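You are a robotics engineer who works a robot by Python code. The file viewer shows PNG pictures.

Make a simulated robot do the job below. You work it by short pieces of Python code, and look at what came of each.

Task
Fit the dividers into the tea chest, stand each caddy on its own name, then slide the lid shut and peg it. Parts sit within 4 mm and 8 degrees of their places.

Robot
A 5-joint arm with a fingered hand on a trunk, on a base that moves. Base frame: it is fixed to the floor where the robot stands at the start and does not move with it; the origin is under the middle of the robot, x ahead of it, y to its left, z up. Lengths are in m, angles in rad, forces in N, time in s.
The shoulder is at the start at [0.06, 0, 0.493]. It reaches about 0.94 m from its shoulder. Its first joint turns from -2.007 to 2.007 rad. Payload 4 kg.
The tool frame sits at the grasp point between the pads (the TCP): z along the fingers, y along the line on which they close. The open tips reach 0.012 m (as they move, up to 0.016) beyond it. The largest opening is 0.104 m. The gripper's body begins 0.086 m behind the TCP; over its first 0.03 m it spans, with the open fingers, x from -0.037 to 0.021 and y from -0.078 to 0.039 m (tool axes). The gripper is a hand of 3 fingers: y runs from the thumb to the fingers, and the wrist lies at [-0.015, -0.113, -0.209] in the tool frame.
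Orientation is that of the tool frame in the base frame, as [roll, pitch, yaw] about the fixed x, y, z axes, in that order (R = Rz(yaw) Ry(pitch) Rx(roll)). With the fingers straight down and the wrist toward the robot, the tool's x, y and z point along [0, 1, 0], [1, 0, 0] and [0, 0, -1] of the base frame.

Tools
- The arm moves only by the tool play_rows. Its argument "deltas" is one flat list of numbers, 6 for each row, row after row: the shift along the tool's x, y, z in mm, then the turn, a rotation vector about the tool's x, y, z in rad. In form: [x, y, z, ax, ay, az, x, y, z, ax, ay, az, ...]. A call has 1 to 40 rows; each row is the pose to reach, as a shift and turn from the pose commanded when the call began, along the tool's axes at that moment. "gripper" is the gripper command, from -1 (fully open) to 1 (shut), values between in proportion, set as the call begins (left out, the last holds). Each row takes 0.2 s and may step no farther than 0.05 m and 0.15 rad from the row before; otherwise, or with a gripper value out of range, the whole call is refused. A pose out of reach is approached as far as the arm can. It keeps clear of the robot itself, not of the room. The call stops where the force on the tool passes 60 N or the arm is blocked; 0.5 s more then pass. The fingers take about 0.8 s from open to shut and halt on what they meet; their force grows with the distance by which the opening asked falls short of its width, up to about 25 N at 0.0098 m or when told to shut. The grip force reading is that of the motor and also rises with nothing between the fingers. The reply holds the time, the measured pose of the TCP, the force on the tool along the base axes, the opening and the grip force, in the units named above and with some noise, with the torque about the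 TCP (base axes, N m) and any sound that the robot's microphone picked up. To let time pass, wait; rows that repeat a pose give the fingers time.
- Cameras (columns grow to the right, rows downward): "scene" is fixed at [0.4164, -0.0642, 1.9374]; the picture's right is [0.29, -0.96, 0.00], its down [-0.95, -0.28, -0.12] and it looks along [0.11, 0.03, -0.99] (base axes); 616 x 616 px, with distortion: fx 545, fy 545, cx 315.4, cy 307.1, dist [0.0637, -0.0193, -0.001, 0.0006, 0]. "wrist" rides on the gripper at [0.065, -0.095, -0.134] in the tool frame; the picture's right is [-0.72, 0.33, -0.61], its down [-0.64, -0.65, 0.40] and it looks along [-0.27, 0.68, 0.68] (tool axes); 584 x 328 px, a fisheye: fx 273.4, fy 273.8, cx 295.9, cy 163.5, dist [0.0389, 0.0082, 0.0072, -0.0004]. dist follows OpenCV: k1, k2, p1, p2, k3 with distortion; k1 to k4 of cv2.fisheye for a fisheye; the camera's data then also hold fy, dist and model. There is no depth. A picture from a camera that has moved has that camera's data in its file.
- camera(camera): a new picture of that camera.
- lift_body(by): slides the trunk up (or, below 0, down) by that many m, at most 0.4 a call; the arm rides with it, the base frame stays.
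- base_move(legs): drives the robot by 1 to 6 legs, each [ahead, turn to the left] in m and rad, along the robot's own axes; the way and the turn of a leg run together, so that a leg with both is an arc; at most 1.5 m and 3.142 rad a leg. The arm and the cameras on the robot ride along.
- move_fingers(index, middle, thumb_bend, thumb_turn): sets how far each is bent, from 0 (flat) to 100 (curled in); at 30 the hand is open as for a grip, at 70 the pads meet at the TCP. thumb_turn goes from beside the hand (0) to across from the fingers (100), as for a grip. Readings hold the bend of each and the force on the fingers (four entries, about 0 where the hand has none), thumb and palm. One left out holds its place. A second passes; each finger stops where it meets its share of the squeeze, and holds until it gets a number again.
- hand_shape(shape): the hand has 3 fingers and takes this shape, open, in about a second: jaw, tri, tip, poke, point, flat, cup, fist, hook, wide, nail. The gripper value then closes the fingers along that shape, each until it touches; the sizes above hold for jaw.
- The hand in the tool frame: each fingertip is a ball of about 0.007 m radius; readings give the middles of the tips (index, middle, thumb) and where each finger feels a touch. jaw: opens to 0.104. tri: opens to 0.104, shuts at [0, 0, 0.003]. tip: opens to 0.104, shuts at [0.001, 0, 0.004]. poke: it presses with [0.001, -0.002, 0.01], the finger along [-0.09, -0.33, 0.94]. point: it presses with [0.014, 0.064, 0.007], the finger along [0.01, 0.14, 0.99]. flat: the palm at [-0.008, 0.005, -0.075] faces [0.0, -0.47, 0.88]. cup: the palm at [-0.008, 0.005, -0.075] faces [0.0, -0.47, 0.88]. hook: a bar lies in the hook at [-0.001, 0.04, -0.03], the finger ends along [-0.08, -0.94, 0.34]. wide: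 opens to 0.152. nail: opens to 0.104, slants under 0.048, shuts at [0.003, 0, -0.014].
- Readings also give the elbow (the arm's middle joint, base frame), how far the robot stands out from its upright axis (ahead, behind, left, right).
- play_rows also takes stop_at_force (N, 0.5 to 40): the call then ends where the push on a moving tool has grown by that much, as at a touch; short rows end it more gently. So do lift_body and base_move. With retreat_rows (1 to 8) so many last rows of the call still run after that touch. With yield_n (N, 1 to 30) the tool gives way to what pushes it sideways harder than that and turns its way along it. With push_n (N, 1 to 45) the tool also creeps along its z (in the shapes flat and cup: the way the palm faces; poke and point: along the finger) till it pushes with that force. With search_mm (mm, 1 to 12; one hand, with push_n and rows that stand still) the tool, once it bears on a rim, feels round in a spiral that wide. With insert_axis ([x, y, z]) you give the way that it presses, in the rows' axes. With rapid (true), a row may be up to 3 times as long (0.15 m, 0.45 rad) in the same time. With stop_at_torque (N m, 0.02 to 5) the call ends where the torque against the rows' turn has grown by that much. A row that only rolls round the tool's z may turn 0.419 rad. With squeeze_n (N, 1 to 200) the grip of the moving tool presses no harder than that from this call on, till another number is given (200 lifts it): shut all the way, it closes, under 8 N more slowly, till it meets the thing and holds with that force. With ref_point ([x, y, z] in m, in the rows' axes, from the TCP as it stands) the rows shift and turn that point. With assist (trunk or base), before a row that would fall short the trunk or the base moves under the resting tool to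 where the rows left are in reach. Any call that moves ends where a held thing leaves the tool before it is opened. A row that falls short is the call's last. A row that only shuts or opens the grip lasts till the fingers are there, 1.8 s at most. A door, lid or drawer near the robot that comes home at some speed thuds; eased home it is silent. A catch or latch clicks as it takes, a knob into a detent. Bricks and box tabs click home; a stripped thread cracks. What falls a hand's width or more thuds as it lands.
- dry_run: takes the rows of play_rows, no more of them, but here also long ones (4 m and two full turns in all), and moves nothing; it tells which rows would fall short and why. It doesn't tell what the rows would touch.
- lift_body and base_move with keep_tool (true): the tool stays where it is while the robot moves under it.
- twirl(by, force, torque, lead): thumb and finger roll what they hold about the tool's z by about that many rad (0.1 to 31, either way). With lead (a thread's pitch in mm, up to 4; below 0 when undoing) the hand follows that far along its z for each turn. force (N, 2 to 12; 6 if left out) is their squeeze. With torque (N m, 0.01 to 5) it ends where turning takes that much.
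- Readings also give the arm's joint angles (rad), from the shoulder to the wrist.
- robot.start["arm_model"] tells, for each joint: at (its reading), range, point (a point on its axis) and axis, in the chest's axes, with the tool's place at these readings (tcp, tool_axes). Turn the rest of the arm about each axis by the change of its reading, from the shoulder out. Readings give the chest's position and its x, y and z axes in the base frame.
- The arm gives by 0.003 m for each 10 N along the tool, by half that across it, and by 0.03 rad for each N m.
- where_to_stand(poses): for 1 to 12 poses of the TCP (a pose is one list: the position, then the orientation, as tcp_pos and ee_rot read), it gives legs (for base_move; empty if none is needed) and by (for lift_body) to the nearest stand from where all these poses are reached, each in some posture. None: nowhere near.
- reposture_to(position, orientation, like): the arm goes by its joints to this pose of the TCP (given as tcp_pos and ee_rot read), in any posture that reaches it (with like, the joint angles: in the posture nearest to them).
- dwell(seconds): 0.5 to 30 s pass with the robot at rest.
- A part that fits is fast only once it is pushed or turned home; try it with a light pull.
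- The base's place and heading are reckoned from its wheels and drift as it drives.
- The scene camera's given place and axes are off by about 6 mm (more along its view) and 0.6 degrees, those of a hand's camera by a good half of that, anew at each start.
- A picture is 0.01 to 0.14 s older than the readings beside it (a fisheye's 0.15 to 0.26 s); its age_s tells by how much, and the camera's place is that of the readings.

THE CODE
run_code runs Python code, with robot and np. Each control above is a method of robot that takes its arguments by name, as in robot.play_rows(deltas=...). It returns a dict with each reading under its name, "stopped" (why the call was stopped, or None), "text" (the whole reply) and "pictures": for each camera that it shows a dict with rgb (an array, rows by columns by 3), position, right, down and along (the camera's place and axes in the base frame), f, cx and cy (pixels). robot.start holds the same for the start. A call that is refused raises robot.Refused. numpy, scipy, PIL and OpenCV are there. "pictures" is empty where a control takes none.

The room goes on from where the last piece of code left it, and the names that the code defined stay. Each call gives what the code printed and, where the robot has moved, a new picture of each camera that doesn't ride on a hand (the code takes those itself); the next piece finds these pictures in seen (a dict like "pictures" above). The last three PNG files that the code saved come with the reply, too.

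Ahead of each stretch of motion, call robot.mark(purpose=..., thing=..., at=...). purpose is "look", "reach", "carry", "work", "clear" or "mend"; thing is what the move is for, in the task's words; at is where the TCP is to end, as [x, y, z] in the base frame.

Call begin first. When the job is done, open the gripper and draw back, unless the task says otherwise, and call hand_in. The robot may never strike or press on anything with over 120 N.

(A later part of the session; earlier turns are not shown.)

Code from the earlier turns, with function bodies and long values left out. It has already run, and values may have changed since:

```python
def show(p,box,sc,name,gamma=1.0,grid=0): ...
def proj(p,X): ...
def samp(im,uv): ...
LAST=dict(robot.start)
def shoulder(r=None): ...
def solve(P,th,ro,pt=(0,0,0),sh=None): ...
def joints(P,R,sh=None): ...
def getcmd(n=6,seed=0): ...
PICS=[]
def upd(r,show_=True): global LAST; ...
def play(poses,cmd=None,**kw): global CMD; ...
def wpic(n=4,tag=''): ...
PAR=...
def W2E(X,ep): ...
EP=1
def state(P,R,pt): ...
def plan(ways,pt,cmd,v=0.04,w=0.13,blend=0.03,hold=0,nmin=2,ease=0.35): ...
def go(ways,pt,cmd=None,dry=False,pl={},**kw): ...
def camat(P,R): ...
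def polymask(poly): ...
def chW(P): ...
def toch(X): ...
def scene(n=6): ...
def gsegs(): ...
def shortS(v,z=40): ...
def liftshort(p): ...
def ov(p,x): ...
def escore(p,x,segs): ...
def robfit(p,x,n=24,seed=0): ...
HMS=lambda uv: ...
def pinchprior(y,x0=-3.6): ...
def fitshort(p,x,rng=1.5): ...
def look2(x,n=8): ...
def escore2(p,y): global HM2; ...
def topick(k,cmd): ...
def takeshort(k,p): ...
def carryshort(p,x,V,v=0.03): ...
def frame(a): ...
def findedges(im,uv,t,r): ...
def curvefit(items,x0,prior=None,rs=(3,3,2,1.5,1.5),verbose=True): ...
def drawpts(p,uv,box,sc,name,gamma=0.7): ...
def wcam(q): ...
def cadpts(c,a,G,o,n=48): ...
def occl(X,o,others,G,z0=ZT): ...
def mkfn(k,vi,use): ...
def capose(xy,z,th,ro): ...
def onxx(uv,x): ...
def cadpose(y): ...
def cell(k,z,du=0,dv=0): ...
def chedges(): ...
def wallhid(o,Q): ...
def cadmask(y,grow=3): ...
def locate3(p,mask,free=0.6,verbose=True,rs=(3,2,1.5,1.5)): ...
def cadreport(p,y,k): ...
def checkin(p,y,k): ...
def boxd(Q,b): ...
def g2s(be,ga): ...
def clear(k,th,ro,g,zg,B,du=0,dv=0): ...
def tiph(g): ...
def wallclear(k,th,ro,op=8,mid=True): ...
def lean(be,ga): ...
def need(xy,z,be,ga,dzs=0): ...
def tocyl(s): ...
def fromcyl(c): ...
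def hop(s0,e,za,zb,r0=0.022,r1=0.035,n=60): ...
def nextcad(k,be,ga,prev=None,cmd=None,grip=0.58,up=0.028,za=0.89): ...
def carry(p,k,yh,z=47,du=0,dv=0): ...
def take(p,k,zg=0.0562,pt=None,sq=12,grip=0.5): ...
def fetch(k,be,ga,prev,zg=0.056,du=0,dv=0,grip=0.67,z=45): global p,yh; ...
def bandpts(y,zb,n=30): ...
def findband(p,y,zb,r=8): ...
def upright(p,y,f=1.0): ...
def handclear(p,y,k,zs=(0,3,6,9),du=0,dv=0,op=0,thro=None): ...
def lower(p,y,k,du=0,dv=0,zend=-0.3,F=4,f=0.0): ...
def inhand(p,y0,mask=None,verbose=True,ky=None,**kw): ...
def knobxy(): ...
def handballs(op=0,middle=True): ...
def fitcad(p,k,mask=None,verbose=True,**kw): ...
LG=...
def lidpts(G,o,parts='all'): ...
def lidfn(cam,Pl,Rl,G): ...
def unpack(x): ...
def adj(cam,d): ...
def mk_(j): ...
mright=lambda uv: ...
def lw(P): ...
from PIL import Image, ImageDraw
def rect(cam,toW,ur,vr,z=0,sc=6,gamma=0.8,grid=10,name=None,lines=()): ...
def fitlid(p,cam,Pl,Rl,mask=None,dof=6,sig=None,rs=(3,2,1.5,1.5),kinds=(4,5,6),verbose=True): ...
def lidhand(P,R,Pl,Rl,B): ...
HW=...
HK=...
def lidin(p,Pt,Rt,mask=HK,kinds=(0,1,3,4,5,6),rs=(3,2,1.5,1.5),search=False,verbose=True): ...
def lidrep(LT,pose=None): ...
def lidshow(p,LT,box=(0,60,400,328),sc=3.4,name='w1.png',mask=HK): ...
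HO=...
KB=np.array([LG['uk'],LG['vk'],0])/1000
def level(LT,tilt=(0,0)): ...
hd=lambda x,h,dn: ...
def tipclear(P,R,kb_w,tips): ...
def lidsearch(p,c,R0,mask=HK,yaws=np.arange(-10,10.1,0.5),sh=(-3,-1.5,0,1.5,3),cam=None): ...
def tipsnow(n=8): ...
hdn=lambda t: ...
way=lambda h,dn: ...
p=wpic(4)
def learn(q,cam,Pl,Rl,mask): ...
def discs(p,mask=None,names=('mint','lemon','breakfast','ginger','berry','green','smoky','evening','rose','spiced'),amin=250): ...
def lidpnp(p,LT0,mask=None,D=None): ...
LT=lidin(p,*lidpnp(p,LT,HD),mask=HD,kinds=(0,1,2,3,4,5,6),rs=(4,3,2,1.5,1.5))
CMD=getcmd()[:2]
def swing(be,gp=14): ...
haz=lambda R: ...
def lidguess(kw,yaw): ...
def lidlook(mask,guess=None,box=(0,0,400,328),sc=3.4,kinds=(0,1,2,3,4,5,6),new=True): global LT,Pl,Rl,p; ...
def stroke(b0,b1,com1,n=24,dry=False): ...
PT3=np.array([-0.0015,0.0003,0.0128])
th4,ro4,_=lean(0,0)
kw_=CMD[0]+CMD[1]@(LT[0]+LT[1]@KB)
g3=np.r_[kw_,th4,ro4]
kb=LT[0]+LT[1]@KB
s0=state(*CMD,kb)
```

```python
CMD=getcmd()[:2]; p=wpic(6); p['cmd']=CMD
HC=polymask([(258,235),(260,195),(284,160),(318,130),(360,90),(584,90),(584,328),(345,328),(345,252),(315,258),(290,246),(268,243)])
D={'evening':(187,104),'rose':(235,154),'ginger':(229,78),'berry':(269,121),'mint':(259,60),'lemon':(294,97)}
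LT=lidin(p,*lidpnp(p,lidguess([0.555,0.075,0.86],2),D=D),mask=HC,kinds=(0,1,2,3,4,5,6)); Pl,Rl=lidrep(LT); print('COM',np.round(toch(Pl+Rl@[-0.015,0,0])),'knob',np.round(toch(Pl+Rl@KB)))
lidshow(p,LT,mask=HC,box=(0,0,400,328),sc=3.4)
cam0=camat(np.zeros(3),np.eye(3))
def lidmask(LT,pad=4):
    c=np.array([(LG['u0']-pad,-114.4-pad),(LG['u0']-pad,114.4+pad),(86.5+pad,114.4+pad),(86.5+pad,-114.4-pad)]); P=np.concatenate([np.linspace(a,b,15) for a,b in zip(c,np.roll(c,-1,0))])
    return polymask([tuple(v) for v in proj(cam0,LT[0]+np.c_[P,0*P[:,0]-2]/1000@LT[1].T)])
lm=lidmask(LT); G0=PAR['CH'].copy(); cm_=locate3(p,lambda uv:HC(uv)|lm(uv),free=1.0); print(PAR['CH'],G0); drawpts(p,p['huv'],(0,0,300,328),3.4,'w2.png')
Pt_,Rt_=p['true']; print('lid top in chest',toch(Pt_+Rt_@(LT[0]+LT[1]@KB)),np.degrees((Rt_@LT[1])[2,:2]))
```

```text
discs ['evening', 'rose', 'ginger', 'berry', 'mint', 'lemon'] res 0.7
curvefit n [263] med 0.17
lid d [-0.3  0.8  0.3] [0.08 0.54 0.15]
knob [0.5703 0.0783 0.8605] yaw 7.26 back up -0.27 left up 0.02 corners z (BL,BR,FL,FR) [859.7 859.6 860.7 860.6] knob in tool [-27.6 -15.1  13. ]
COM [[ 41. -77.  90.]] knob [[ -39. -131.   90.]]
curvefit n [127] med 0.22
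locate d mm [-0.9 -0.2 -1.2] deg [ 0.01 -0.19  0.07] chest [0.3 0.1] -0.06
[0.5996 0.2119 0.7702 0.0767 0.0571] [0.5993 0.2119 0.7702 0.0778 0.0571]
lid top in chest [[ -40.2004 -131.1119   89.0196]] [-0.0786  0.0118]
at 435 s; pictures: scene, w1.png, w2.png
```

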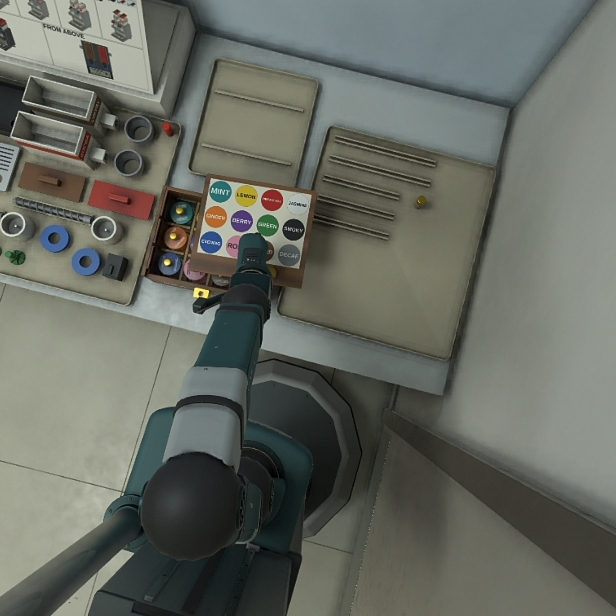

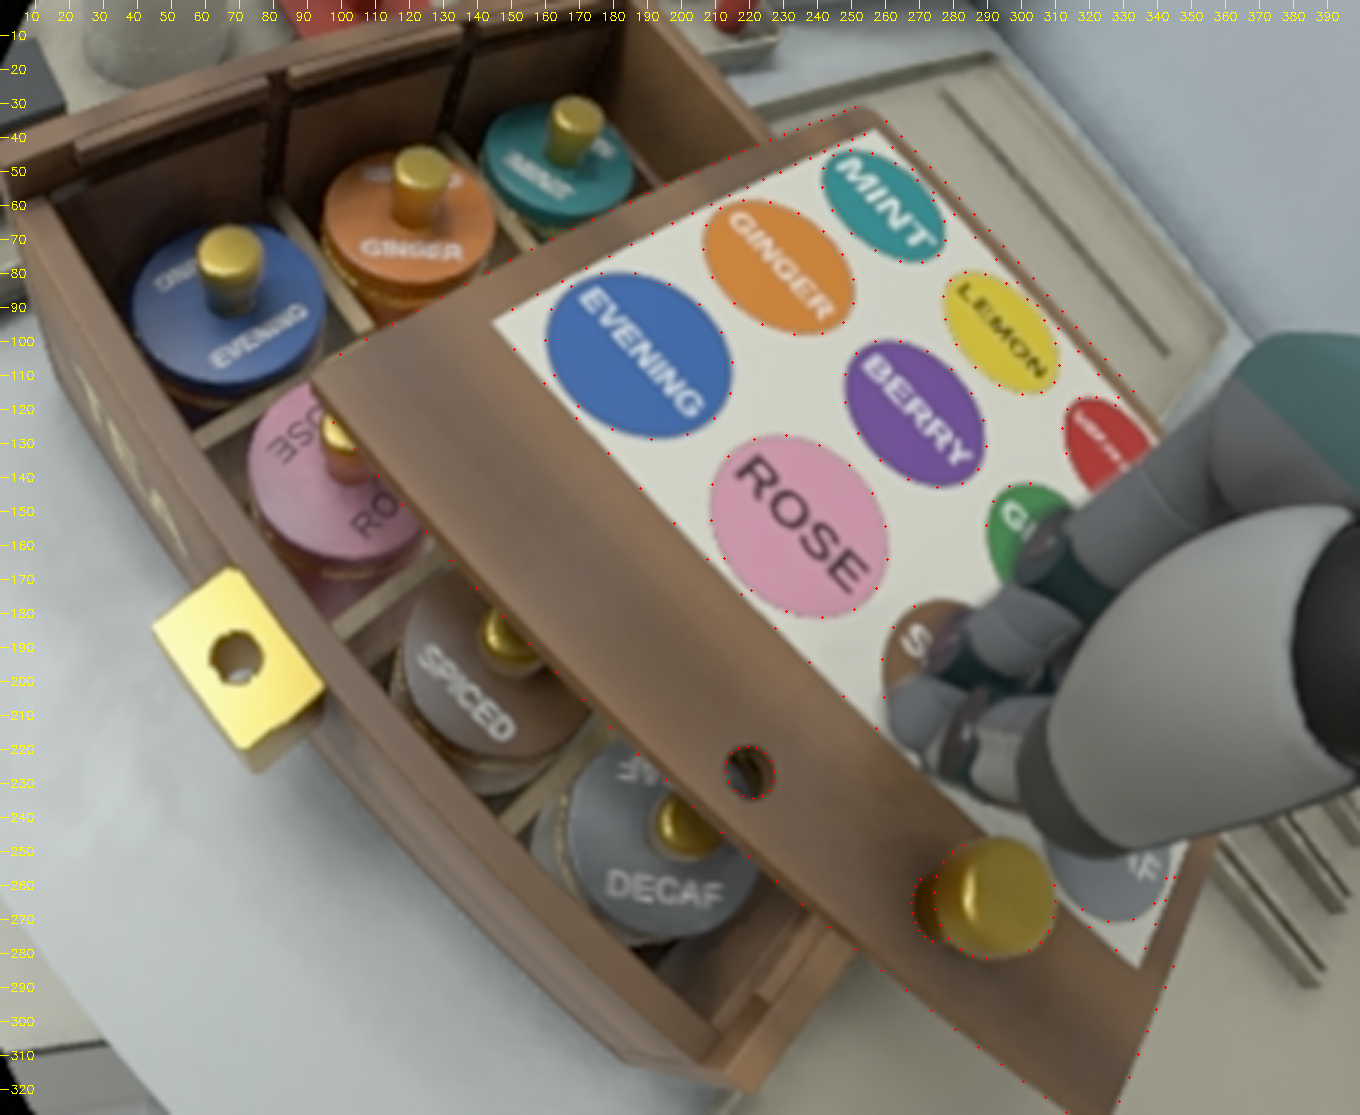

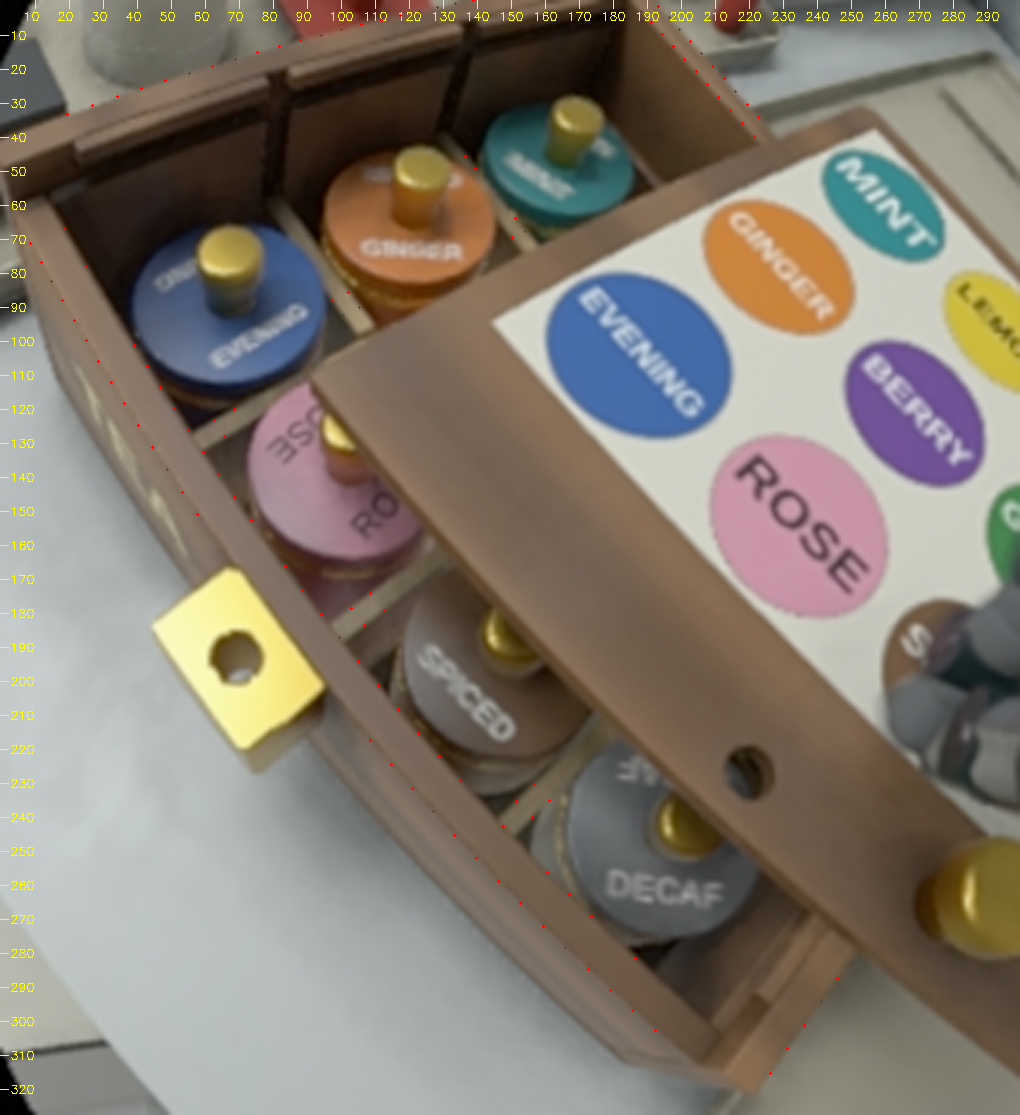

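```python
PL4=p; LT4=LT
ims=[]
for q in (p,PICS[79],PICS[91],PICS[108]):
    cam=q['cam']; print(np.round(toch(cam['position'])))
    ims.append(rect(cam,lambda P:chW(np.c_[-P[:,1],0*P[:,0]+111.5,P[:,0]]),(60,88),(20,100),sc=9,grid=4,gamma=0.5))
    zs=np.arange(62,88,0.5); pr=np.mean([samp(q['rgb'],proj(cam,chW(np.c_[0*zs+u,0*zs+111.5,zs]))).mean(1) for u in np.linspace(-68,-38,12)],0); print(dict(zip(zs[::2].astype(int).tolist(),pr[::2].round().astype(int).tolist())))
W_=Image.new('RGB',(1440,504)); [W_.paste(m,(720*(k%2),252*(k//2))) for k,m in enumerate(ims)]; W_.save('k0.png')
cam=dict(cam0); cam['rgb']=p['rgb']; print(np.round((cam['position']-LT[0])@LT[1]*1000))
rect(cam,lambda P:LT[0]+np.c_[0*P[:,0]-116.3,P[:,1],P[:,0]]/1000@LT[1].T,(-14,8),(0,110),sc=12,grid=2,gamma=0.6,name='k1.png')
```

```text
[[-127.  -56.  254.]]
{62: 16, 63: 16, 64: 17, 65: 17, 66: 18, 67: 18, 68: 18, 69: 17, 70: 13, 71: 7, 72: 5, 73: 4, 74: 4, 75: 3, 76: 4, 77: 8, 78: 16, 79: 21, 80: 21, 81: 25, 82: 43, 83: 68, 84: 77, 85: 72, 86: 62, 87: 71}
[[-110.   45.  197.]]
{62: 26, 63: 26, 64: 26, 65: 26, 66: 26, 67: 26, 68: 26, 69: 23, 70: 16, 71: 8, 72: 5, 73: 4, 74: 3, 75: 3, 76: 4, 77: 12, 78: 23, 79: 27, 80: 26, 81: 29, 82: 43, 83: 64, 84: 75, 85: 76, 86: 75, 87: 71}
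[[-150.   46.  201.]]
{62: 24, 63: 24, 64: 24, 65: 24, 66: 24, 67: 25, 68: 24, 69: 23, 70: 20, 71: 14, 72: 9, 73: 5, 74: 5, 75: 4, 76: 5, 77: 10, 78: 18, 79: 24, 80: 26, 81: 25, 82: 31, 83: 46, 84: 62, 85: 69, 86: 70, 87: 69}
[[-108.    1.  191.]]
{62: 16, 63: 17, 64: 17, 65: 17, 66: 17, 67: 18, 68: 19, 69: 18, 70: 15, 71: 7, 72: 5, 73: 5, 74: 4, 75: 3, 76: 3, 77: 7, 78: 17, 79: 22, 80: 22, 81: 22, 82: 40, 83: 70, 84: 76, 85: 71, 86: 58, 87: 75}
[-182.   30.  165.]
at 435 s; pictures: k0.png, k1.png
```

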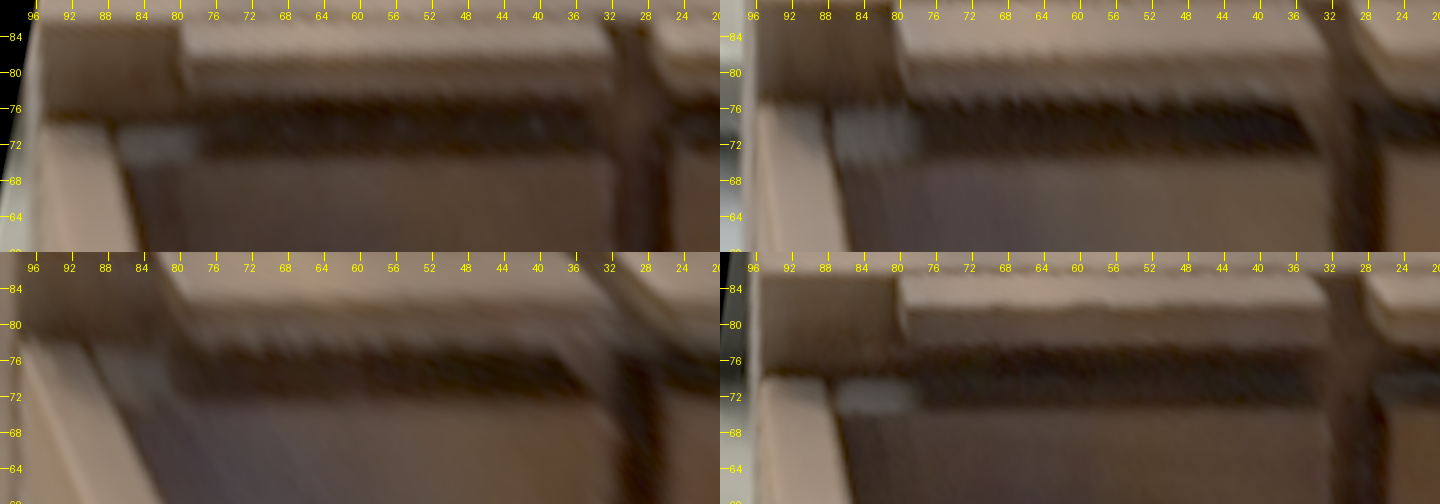

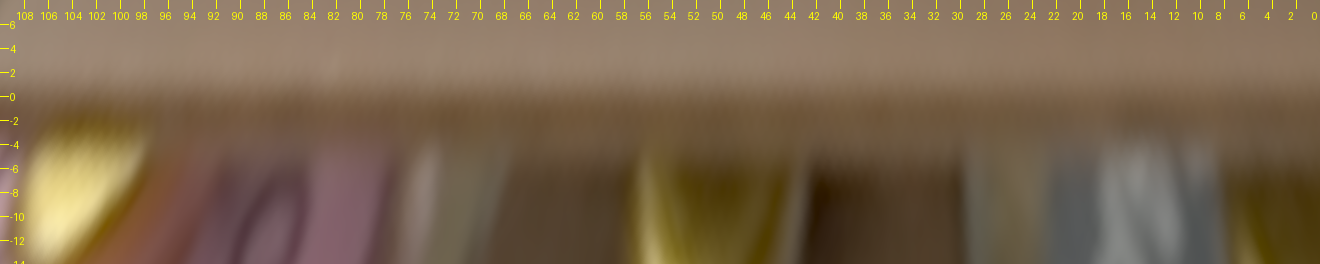

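```python
kw_=CMD[0]+CMD[1]@(LT[0]+LT[1]@KB)
PTN=np.array([0.0005,-0.0005,0.0035]); shB=np.array([0.1922-0.27,0.001,1.041]); kE=W2E(chW([(-283,-49.8,88)])[0],EP)
for be in(-22,-20,-18,-14,-13,-12,-11):
    th,ro=swing(be,0); P,R,az=solve(kw_+[0,0,0.0103],th,ro,PTN); P2,R2,az2=solve(kE,th,ro,PTN,sh=shB)
    print(be,'pick h',round(haz(R),1),'D',round(joints(P,R)['D'],3),'entry h',round(haz(R2),1),'D',round(joints(P2,R2,shB)['D'],3))
BN=-19; thN,roN=swing(BN,0); gN=np.r_[kw_+[0,0,0.0103],thN,roN]; s0=state(*CMD,PTN)
robot.mark(purpose='mend',thing='lid',at=[float(v) for v in solve(gN[:3],thN,roN,PTN)[0]])
r=go([np.r_[s0[:2],gN[2]+0.03,s0[3:]],gN+[0,0,0.028,0,0]],PTN,cmd=CMD,pl=dict(v=0.02,w=0.14,blend=0.012),gripper=0.33,squeeze_n=8)
r=upd(robot.hand_shape(shape='tip')); MID=False
lidlook(HW,lidguess(kw_,7.3),box=(0,0,400,328))
```

```text
-22 pick h 39.1 D 0.257 entry h 46.7 D 0.293
-20 pick h 36.8 D 0.261 entry h 44.4 D 0.296
-18 pick h 34.4 D 0.264 entry h 42.0 D 0.299
-14 pick h 29.3 D 0.27 entry h 37.0 D 0.305
-13 pick h 27.9 D 0.271 entry h 35.6 D 0.306
-12 pick h 26.6 D 0.272 entry h 34.3 D 0.307
-11 pick h 25.2 D 0.273 entry h 32.9 D 0.308
7 would fall short: row 7 (row 7: joint 3 at its end (1 is at the shoulder); short by 0.003 m and 0.052 rad; the last pose is in reach with the trunk moved by -0.05 m; with assist the robot looks for a place from which the rows are in reach)
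fingertips at the last pose, as now bent (base frame): [[0.566, 0.081, 0.897], [0.578, 0.071, 0.901], [0.572, 0.077, 0.902]] {'az': np.float64(0.21332348607226598), 'th': np.float64(2.4266325180811967), 'ro': np.float64(-0.5196833632389468), 'off': np.float64(1.0559429674387428e-17), 'r': np.float64(0.26020049099313475), 'dz': np.float64(0.06419428291127982), 'D': np.float64(0.2680022415420472)}
stop: None | t 435.7 tcp [0.5779, 0.1088, 0.8903] [-3.126, 0.006, 1.815] F [-0.4, 0.5, 0.5] T [0.0, -0.03, -0.04] w 0.096 gf 0.0
   bend [34.0, 92.0, 33.0, 98.0] ff [0.0, 0.0, 0.0, 0.1, 0.1, 0.1] tips [[0.0002, 0.0514, 0.0038], [-0.0097, -0.0032, -0.0461], [-0.0009, -0.0526, 0.0034]] q [-0.234, 0.077, 0.0, 2.484, 0.0, -0.051, -0.009] chest [0.1322, 0.0008, 1.0408]
search (np.float64(0.0), 0, 1.5)
curvefit n [235] med 0.17
lid d [-1.5 -0.3  0.2] [ 0.34 -0.06  0.05]
knob [0.5701 0.0783 0.861 ] yaw 7.25 back up -0.34 left up -0.1 corners z (BL,BR,FL,FR) [859.6 860.  860.8 861.2] knob in tool [-27.5 -15.3  12.5]
COM in chest [[ 41. -77.  90.]]
at 436 s; pictures: scene, w1.png
```

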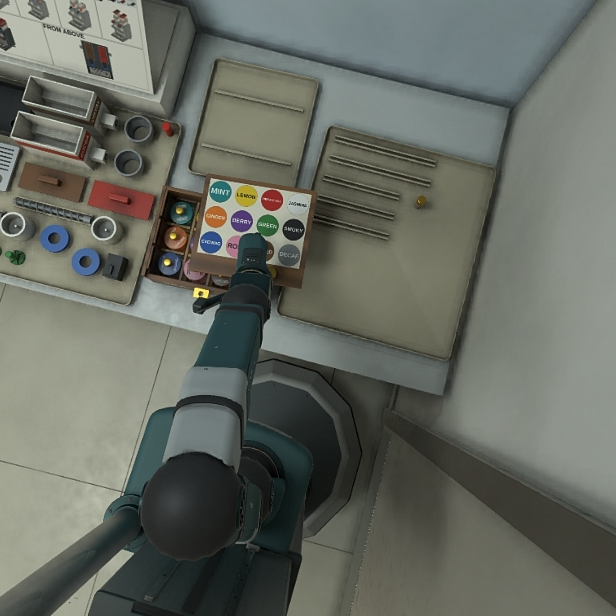

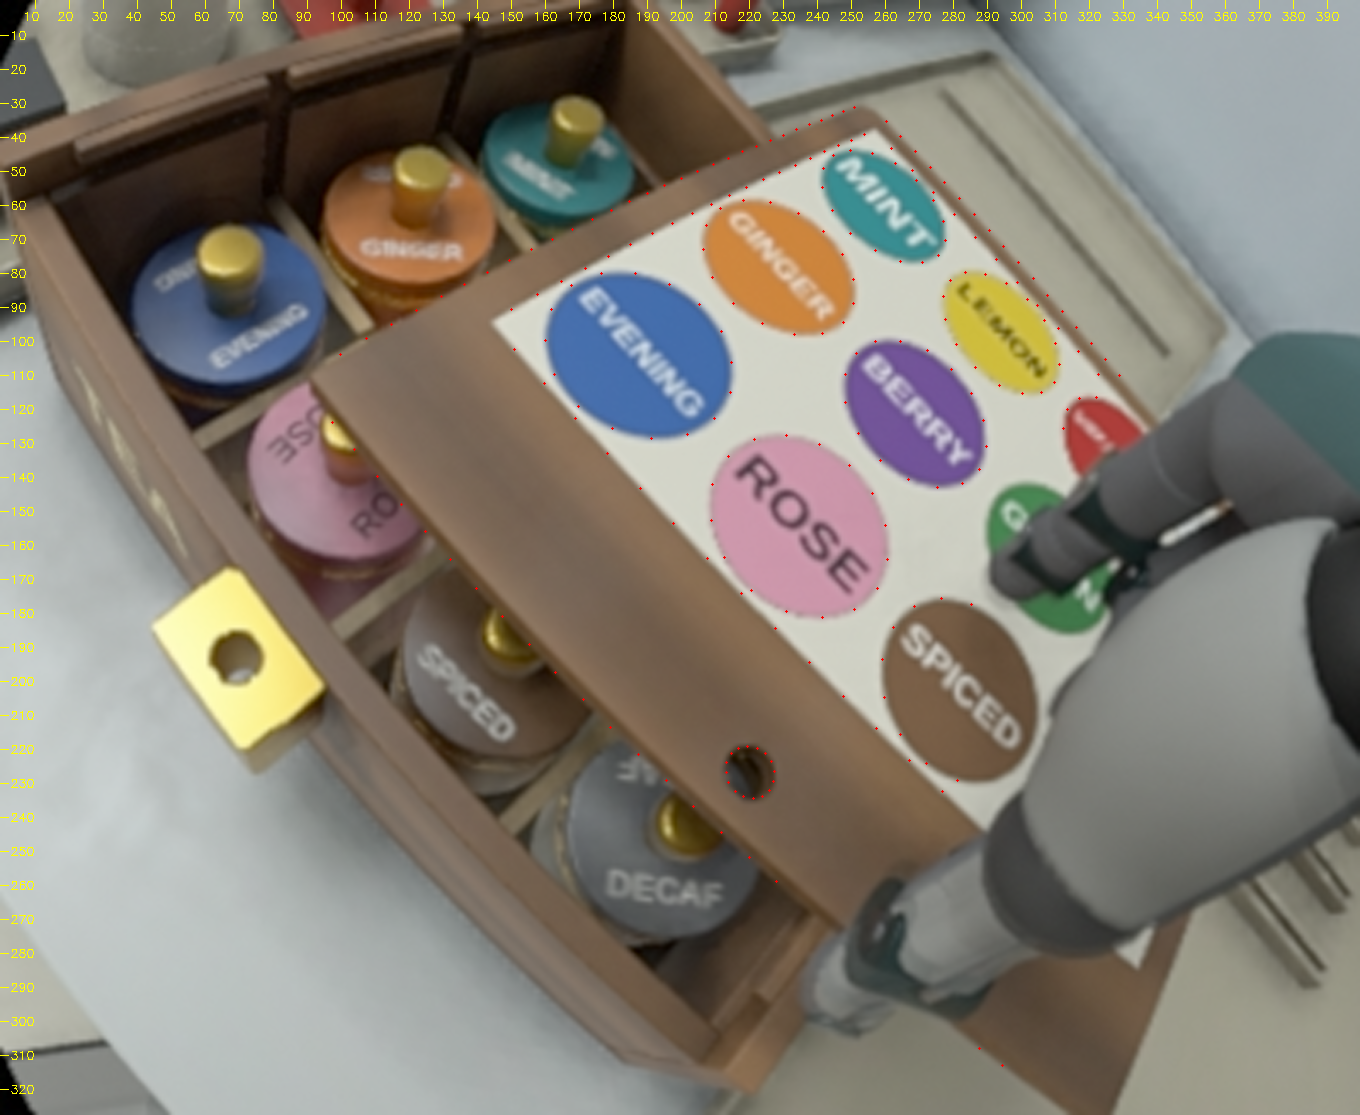

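```python
robot.mark(purpose='reach',thing='lid',at=[float(v) for v in solve(gN[:3],thN,roN,PTN)[0]])
r=upd(robot.base_move(legs=[[-0.27,0.0]],keep_tool=True)); print(r.get('robot x, y, heading')); print(r['text'].split('\n')[-1])
CMD=getcmd()[:2]; print(joints(*CMD),shoulder())
p=wpic(6); p['cmd']=CMD; show(p,(0,0,584,328),2.4,'w1.png',0.7)
```

```text
stop: None | t 437.5 tcp [0.5776, 0.1093, 0.8904] [-3.122, 0.014, 1.806] F [-0.1, -0.4, 1.1] T [0.01, -0.02, -0.02] w 0.099 gf 0.1
   bend [30.0, 93.0, 34.0, 98.0] ff [0.0, 0.1, 0.0, 0.1, 0.0, 0.2] tips [[-0.0006, 0.0574, 0.0026], [-0.0084, -0.0042, -0.0473], [-0.0003, -0.0605, 0.0016]] q [-0.216, 0.169, 0.0, 2.358, 0.0, -0.012, -0.023] chest [0.0917, 0.0018, 1.0414]
    {'cut short': 'leg 1'}
[0.0919, 0.0017, 0.005]
cut short: leg 1
{'az': np.float64(0.21300896861251414), 'th': np.float64(2.51481710393381), 'ro': np.float64(-0.025444754305251165), 'off': np.float64(0.001535308411067058), 'r': np.float64(0.32951114111307167), 'dz': np.float64(0.060293324088944944), 'D': np.float64(0.33498190555212554)} [0.1517 0.0018 1.0414]
at 438 s; pictures: scene, w1.png
```

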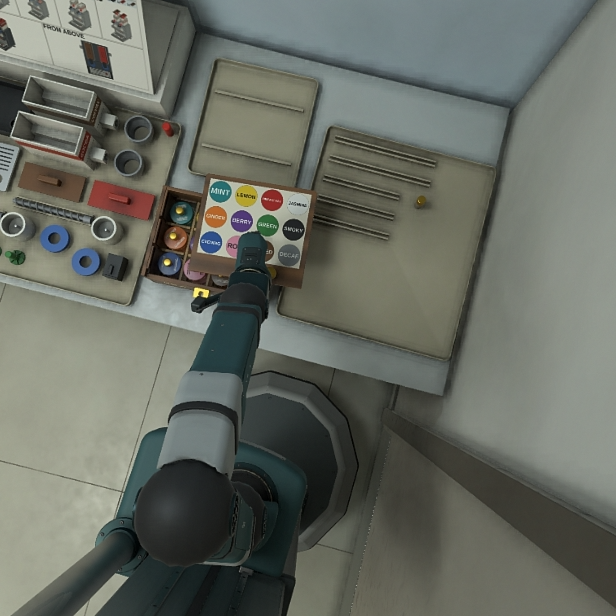

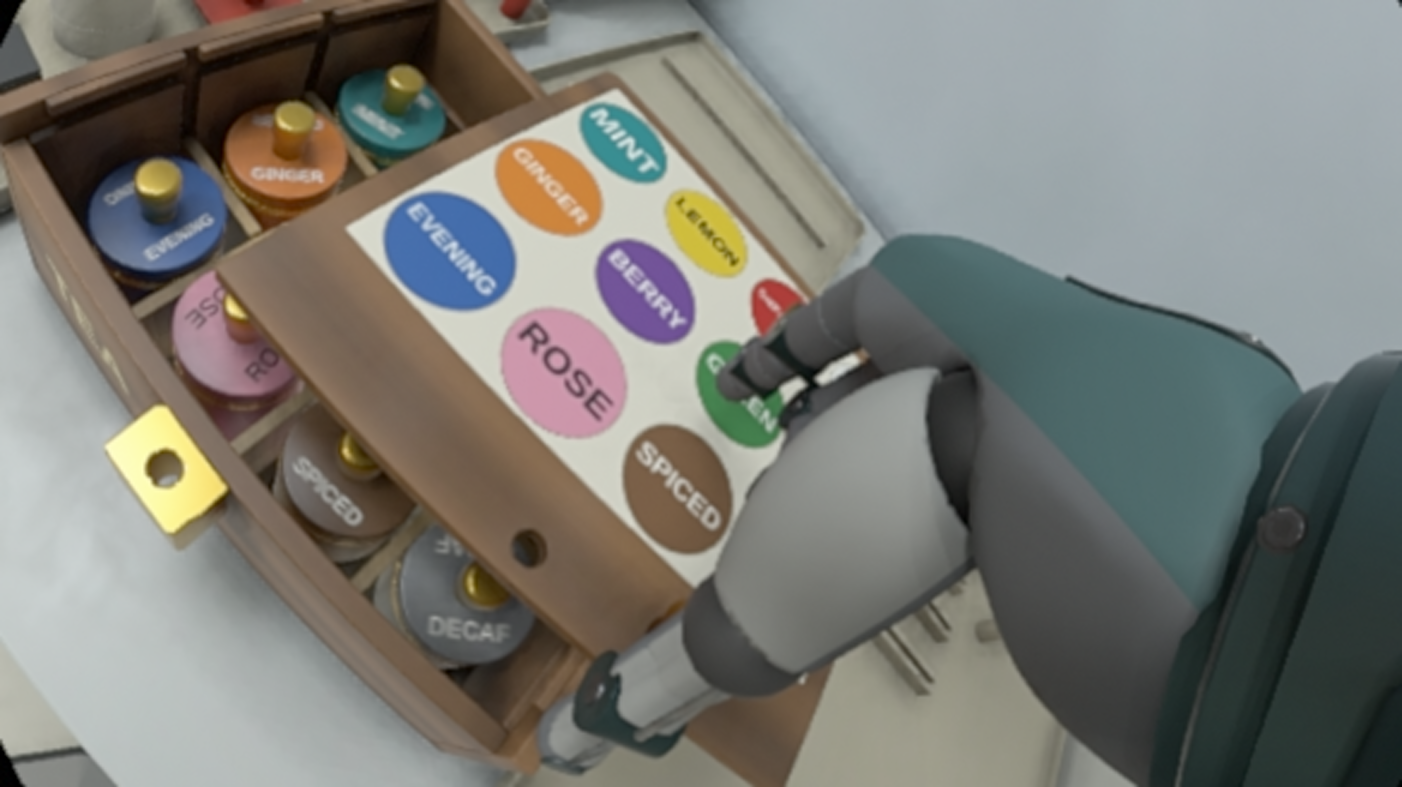

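```python
r=upd(robot.base_move(legs=[[-0.225,0.0]])); print(r.get('robot x, y, heading')); print(r['text'].split('\n')[-1])
CMD=getcmd()[:2]; print(joints(*CMD),shoulder())
p=wpic(6); p['cmd']=CMD; show(p,(0,0,584,328),2.4,'w1.png',0.7)
kE=W2E(chW([(-283,-49.8,88)])[0],EP)
for be in(-28,-26,-24,-14,-13,-12,-11):
    th,ro=swing(be,0); P,R,az=solve(kw_+[0,0,0.0103],th,ro,PTN); P2,R2,az2=solve(kE,th,ro,PTN)
    print(be,'pick h',round(haz(R),1),'D',round(joints(P,R)['D'],3),'entry h',round(haz(R2),1),'D',round(joints(P2,R2)['D'],3))
```

```text
stop: None | t 439.3 tcp [0.3532, 0.1087, 0.8906] [-3.122, 0.014, 1.807] F [0.8, 0.5, -0.5] T [0.0, 0.0, 0.0] w 0.099 gf 0.0
   bend [30.0, 93.0, 34.0, 98.0] ff [0.0, 0.0, 0.1, 0.1, 0.0, 0.0] tips [[-0.0006, 0.0574, 0.0026], [-0.0084, -0.0042, -0.0473], [-0.0003, -0.0605, 0.0016]] q [-0.216, 0.169, 0.0, 2.358, 0.0, -0.012, -0.023] chest [-0.1319, 0.0019, 1.041]
[-0.1321, 0.0024, 0.005]
chest axes: [[1.0, 0.001, -0.0008], [-0.001, 1.0, -0.0001], [0.0008, 0.0001, 1.0]]
{'az': np.float64(0.21795752010911434), 'th': np.float64(2.5145296903863636), 'ro': np.float64(-0.022639724784005257), 'off': np.float64(-0.0006689047140521079), 'r': np.float64(0.3286458582574682), 'dz': np.float64(0.06077975930664925), 'D': np.float64(0.3342189092363897)} [-0.0719  0.002   1.041 ]
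-28 pick h 39.8 D 0.505 entry h 53.1 D 0.275
-26 pick h 37.9 D 0.51 entry h 51.1 D 0.279
-24 pick h 35.9 D 0.513 entry h 49.0 D 0.283
-14 pick h 24.5 D 0.529 entry h 37.1 D 0.299
-13 pick h 23.2 D 0.53 entry h 35.8 D 0.3
-12 pick h 21.9 D 0.531 entry h 34.4 D 0.301
-11 pick h 20.6 D 0.532 entry h 33.1 D 0.302
at 439 s; pictures: scene, w1.png
```

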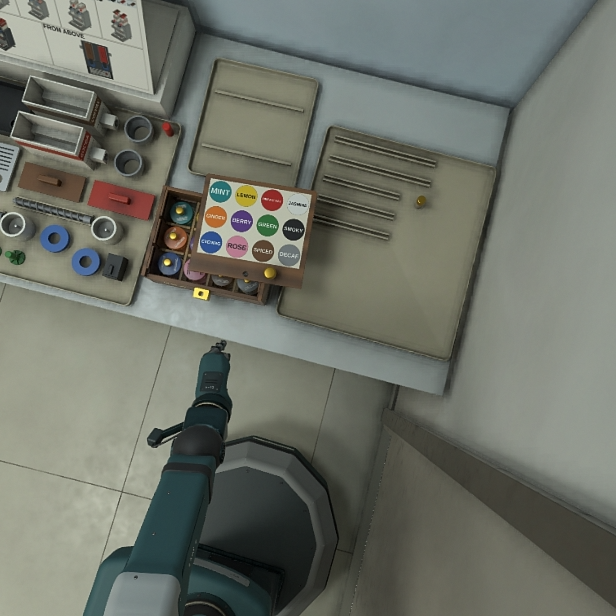

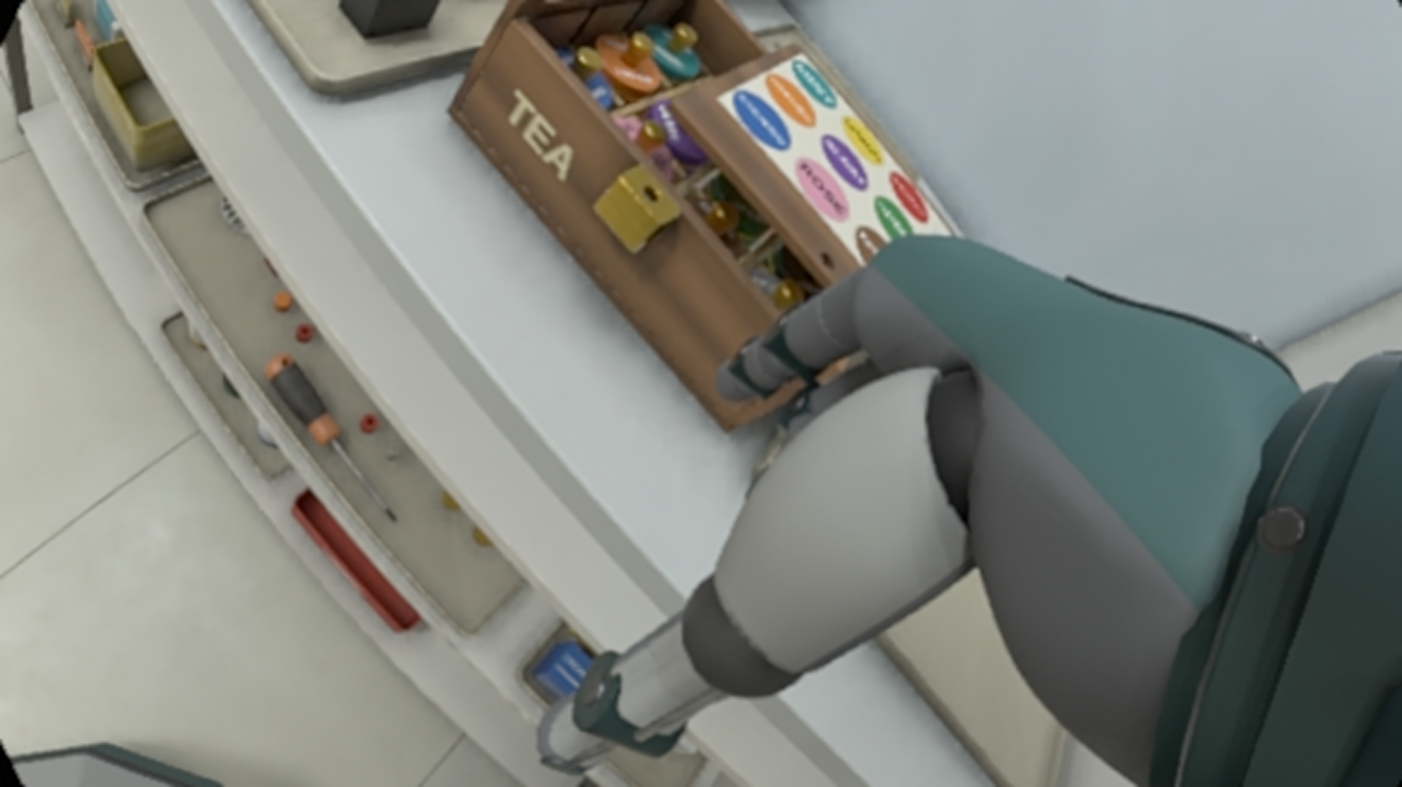

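```python
SREF=scene(12); PFAR=p
BN=-26; thN,roN=swing(BN,0); gN=np.r_[kw_+[0,0,0.0108],thN,roN]; s0=state(*CMD,PTN)
e=gN+[0,0,0.02,0,0]; W=[np.r_[gN[:3]+[-0.05,0.005,0.04],thN,roN],gN+[0,0,0.036,0,0],e]
poses=plan(W,PTN,CMD,v=0.04,blend=0.02); print([tipclear(*q,kw_,[(0.5,25,4),(0,-25,3)]).tolist() for q in poses])
r=go(W,PTN,cmd=CMD,pl=dict(v=0.04,blend=0.02,hold=2),gripper=0.33,squeeze_n=8)
lidlook(HO,lidguess(kw_,7.3),box=(0,0,400,328))
```

```text
[[170.3, 17.1], [158.0, 19.2], [142.0, 21.9], [123.0, 25.0], [102.3, 28.5], [80.9, 32.0], [60.6, 35.4], [42.5, 38.6], [26.6, 40.7], [17.1, 39.4], [14.3, 33.5], [8.3, 21.6]]
stop: None | t 442.3 tcp [0.5711, 0.0778, 0.8949] [-3.141, 0.455, 2.232] F [-0.2, -1.0, 0.2] T [0.02, 0.03, -0.01] w 0.0344 gf 0.0
   bend [56.0, 93.0, 57.0, 100.0] ff [0.0, 0.0, 0.0, 0.0, 0.0, 0.1] tips [[-0.0001, 0.0235, 0.0043], [-0.0084, -0.0042, -0.0473], [-0.0006, -0.025, 0.003]] q [-0.134, 0.6, 0.0, 1.707, 0.0, 0.066, -0.682] chest [-0.1324, 0.0019, 1.041]
    {'mean force': [-0.29, -0.05, -0.21], "joints allow a turn about the tool's z of": [0.0, 0.0]}
search (np.float64(1.0), -3, 3)
curvefit n [234] med 0.17
lid d [-0.8 -0.   2.3] [0.45 0.06 0.85]
knob [0.5669 0.0811 0.8589] yaw 7.33 back up -0.06 left up 0.04 corners z (BL,BR,FL,FR) [858.8 858.6 859.  858.8] knob in tool [10.6 -1.5 14.6]
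COM in chest [[ 38. -74.  89.]]
at 442 s; pictures: scene, w1.png
```

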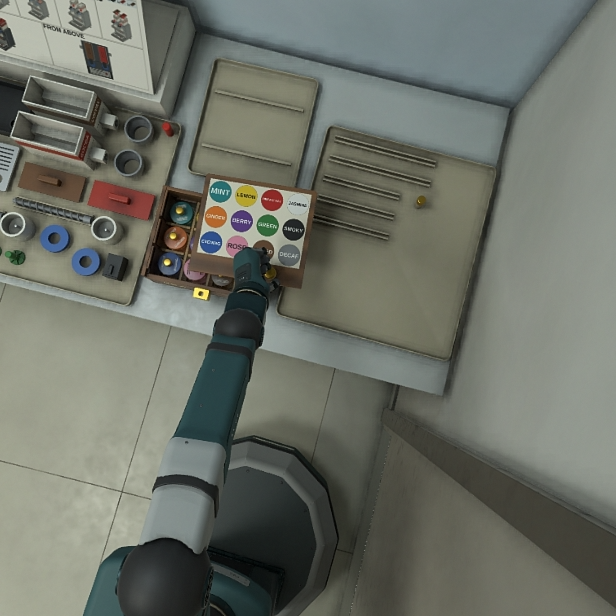

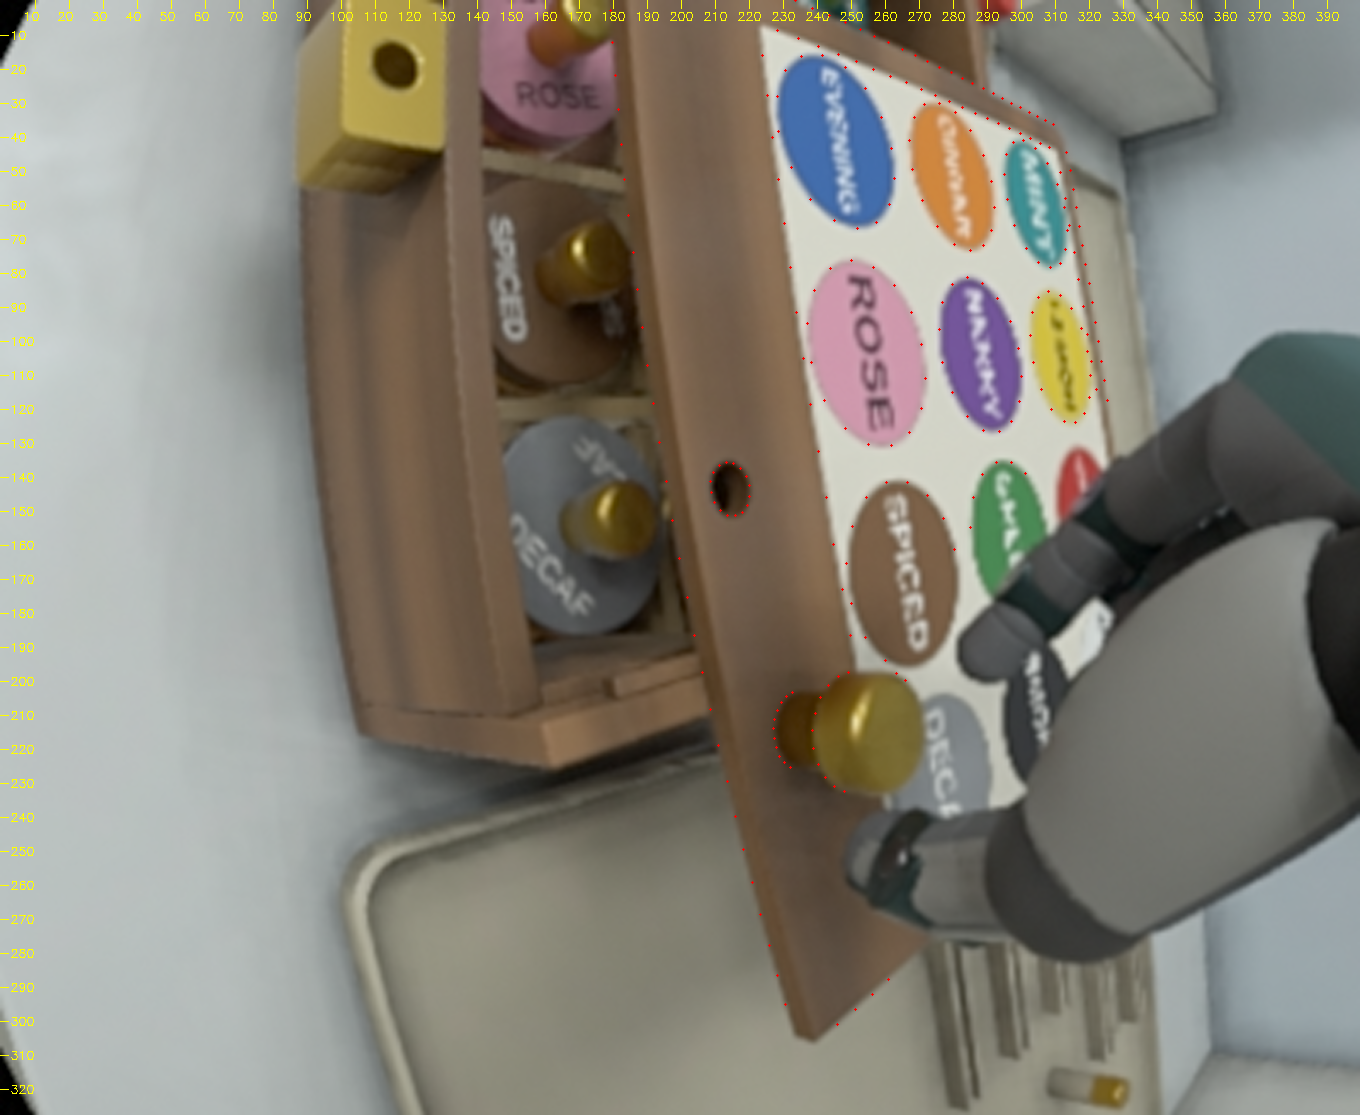

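```python
kw_=CMD[0]+CMD[1]@(LT[0]+LT[1]@KB)
PAR['E2']=np.array([0.5693-kw_[0],0.0781-kw_[1],0.0]); EP=2; print(PAR['E2'])
gN=np.r_[kw_+[0,0,0.0105],thN,roN]
r=go([gN+[0,0,0.012,0,0],gN],PTN,cmd=CMD,pl=dict(v=0.008,blend=0.004,hold=1),gripper=0.38)
lidlook(HO,lidguess(kw_,7.3),box=(150,100,400,328),sc=4)
print('tips in lid frame',np.round((np.array(LAST['fingertips'])-LT[0]-LT[1]@KB)@LT[1]*1000,1))
def axis_at(z): return np.round((LT[0]+LT[1]@(KB+[0,0,z/1000]))*1000,1)
print(axis_at(10))
```

```text
[ 0.0025 -0.002   0.    ]
stop: None | t 443.7 tcp [0.5661, 0.0816, 0.8722] [-3.139, 0.452, 2.236] F [0.0, -0.8, 0.4] T [0.0, 0.01, -0.01] w 0.0326 gf 0.1
   bend [57.0, 93.0, 58.0, 100.0] ff [0.1, 0.0, 0.1, 0.0, 0.0, 0.0] tips [[0.0001, 0.0234, 0.0036], [-0.0084, -0.0042, -0.0473], [-0.0006, -0.0242, 0.0034]] q [-0.138, 0.634, 0.0, 1.73, 0.0, 0.01, -0.679] chest [-0.1324, 0.0019, 1.041]
    {"joints allow a turn about the tool's z of": [0.0, 0.0]}
search (np.float64(1.5), 3, -1.5)
curvefit n [194] med 0.16
lid d [ 0.1 -2.2 -0.6] [ 0.61 -0.    1.1 ]
knob [0.5691 0.0779 0.8595] yaw 7.54 back up -0.06 left up -0.04 corners z (BL,BR,FL,FR) [859.2 859.4 859.4 859.6] knob in tool [-3.1 -0.8 -3.8]
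COM in chest [[ 40. -77.  89.]]
tips in lid frame [[ 21.   12.   10. ]
 [-10.3  10.5  59.4]
 [-19.7 -12.8  10.4]]
[ 0.4 -0.8  3.4]
at 444 s; pictures: scene, w1.png
```

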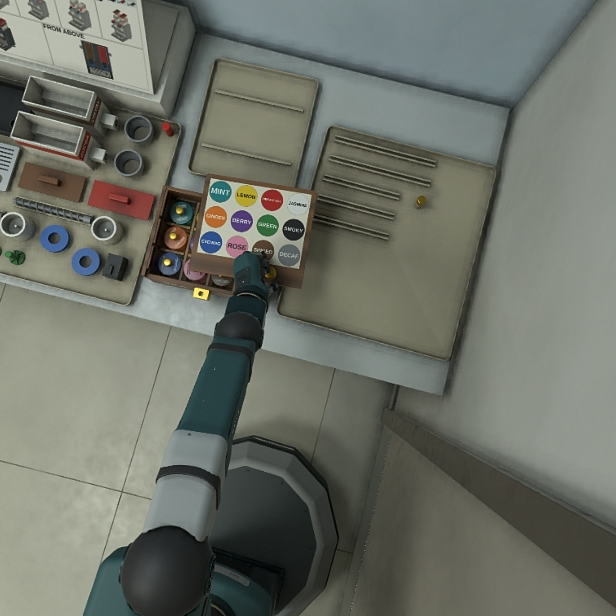

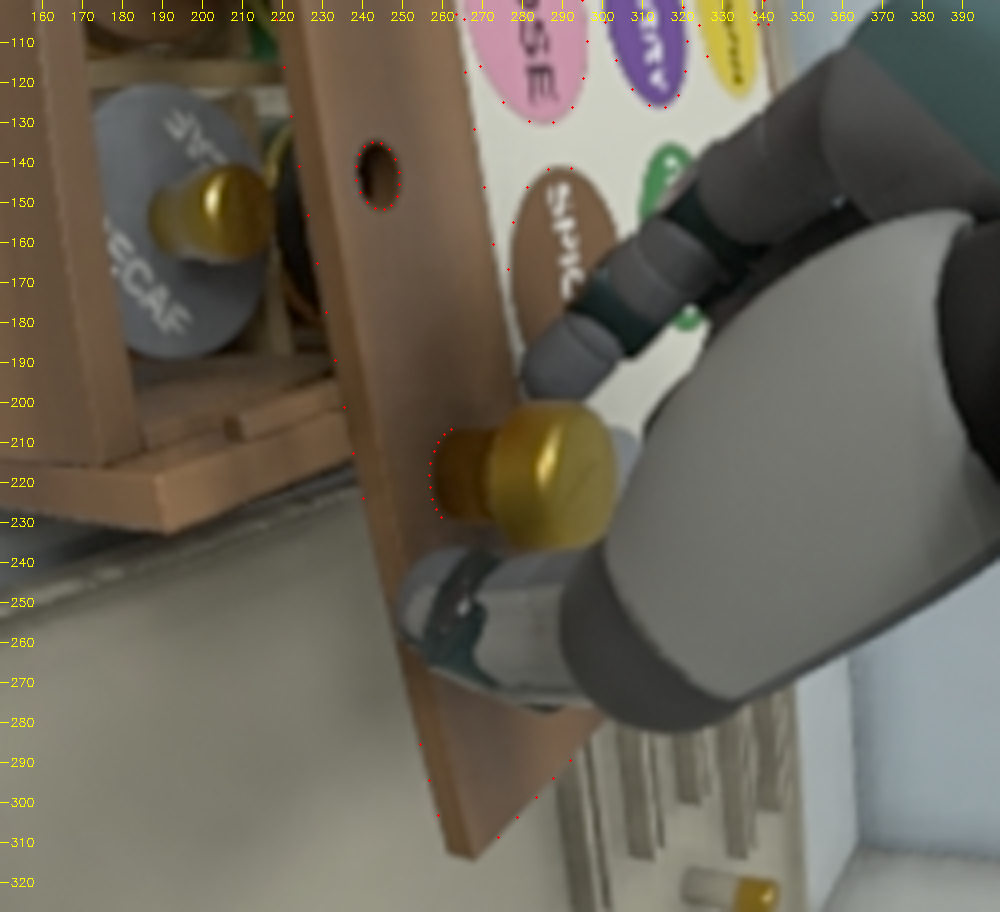

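```python
r=play([CMD],CMD,gripper=1,squeeze_n=9)
lidlook(HK,lidguess(kw_,7.4),box=(150,100,400,328),sc=4)
tipsl=lambda:print('tips in lid frame',np.round((np.array(LAST['fingertips'])[[0,2]]-LT[0]-LT[1]@KB)@LT[1]*1000,1).tolist(),'axis',axis_at(9))
tipsl()
```

```text
stop: None | t 445.2 tcp [0.5662, 0.0816, 0.872] [-3.139, 0.452, 2.236] F [1.0, 0.2, 0.5] T [-0.03, -0.03, -0.02] w 0.0142 gf 7.4
   bend [64.0, 96.0, 64.0, 100.0] ff [8.7, 0.0, 0.0, 0.1, 6.8, 0.0] tips [[-0.0004, 0.0146, 0.0037], [-0.0093, -0.004, -0.0524], [0.0001, -0.0161, 0.0028]] q [-0.138, 0.634, 0.0, 1.73, 0.0, 0.01, -0.679] chest [-0.1323, 0.0019, 1.041]
    {'mean force': [-0.02, 0.02, -0.01], 'touch': [[0.0007, 0.0132, 0.003], None, [-0.0006, -0.0126, -0.0001]], "joints allow a turn about the tool's z of": [0.0, 0.0]}
search (np.float64(1.0), 3, -1.5)
curvefit n [204] med 0.2
lid d [ 0.4 -1.5 -1.6] [0.49 0.08 0.67]
knob [0.5697 0.0782 0.8604] yaw 7.58 back up -0.17 left up -0.0 corners z (BL,BR,FL,FR) [859.8 859.8 860.4 860.4] knob in tool [-3.7 -0.1 -4.5]
COM in chest [[ 40. -77.  90.]]
tips in lid frame [[13.0, 6.9, 9.2], [-13.9, -8.0, 9.8]] axis [ 0.3 -0.1  3.6]
at 445 s; pictures: scene, w1.png
```

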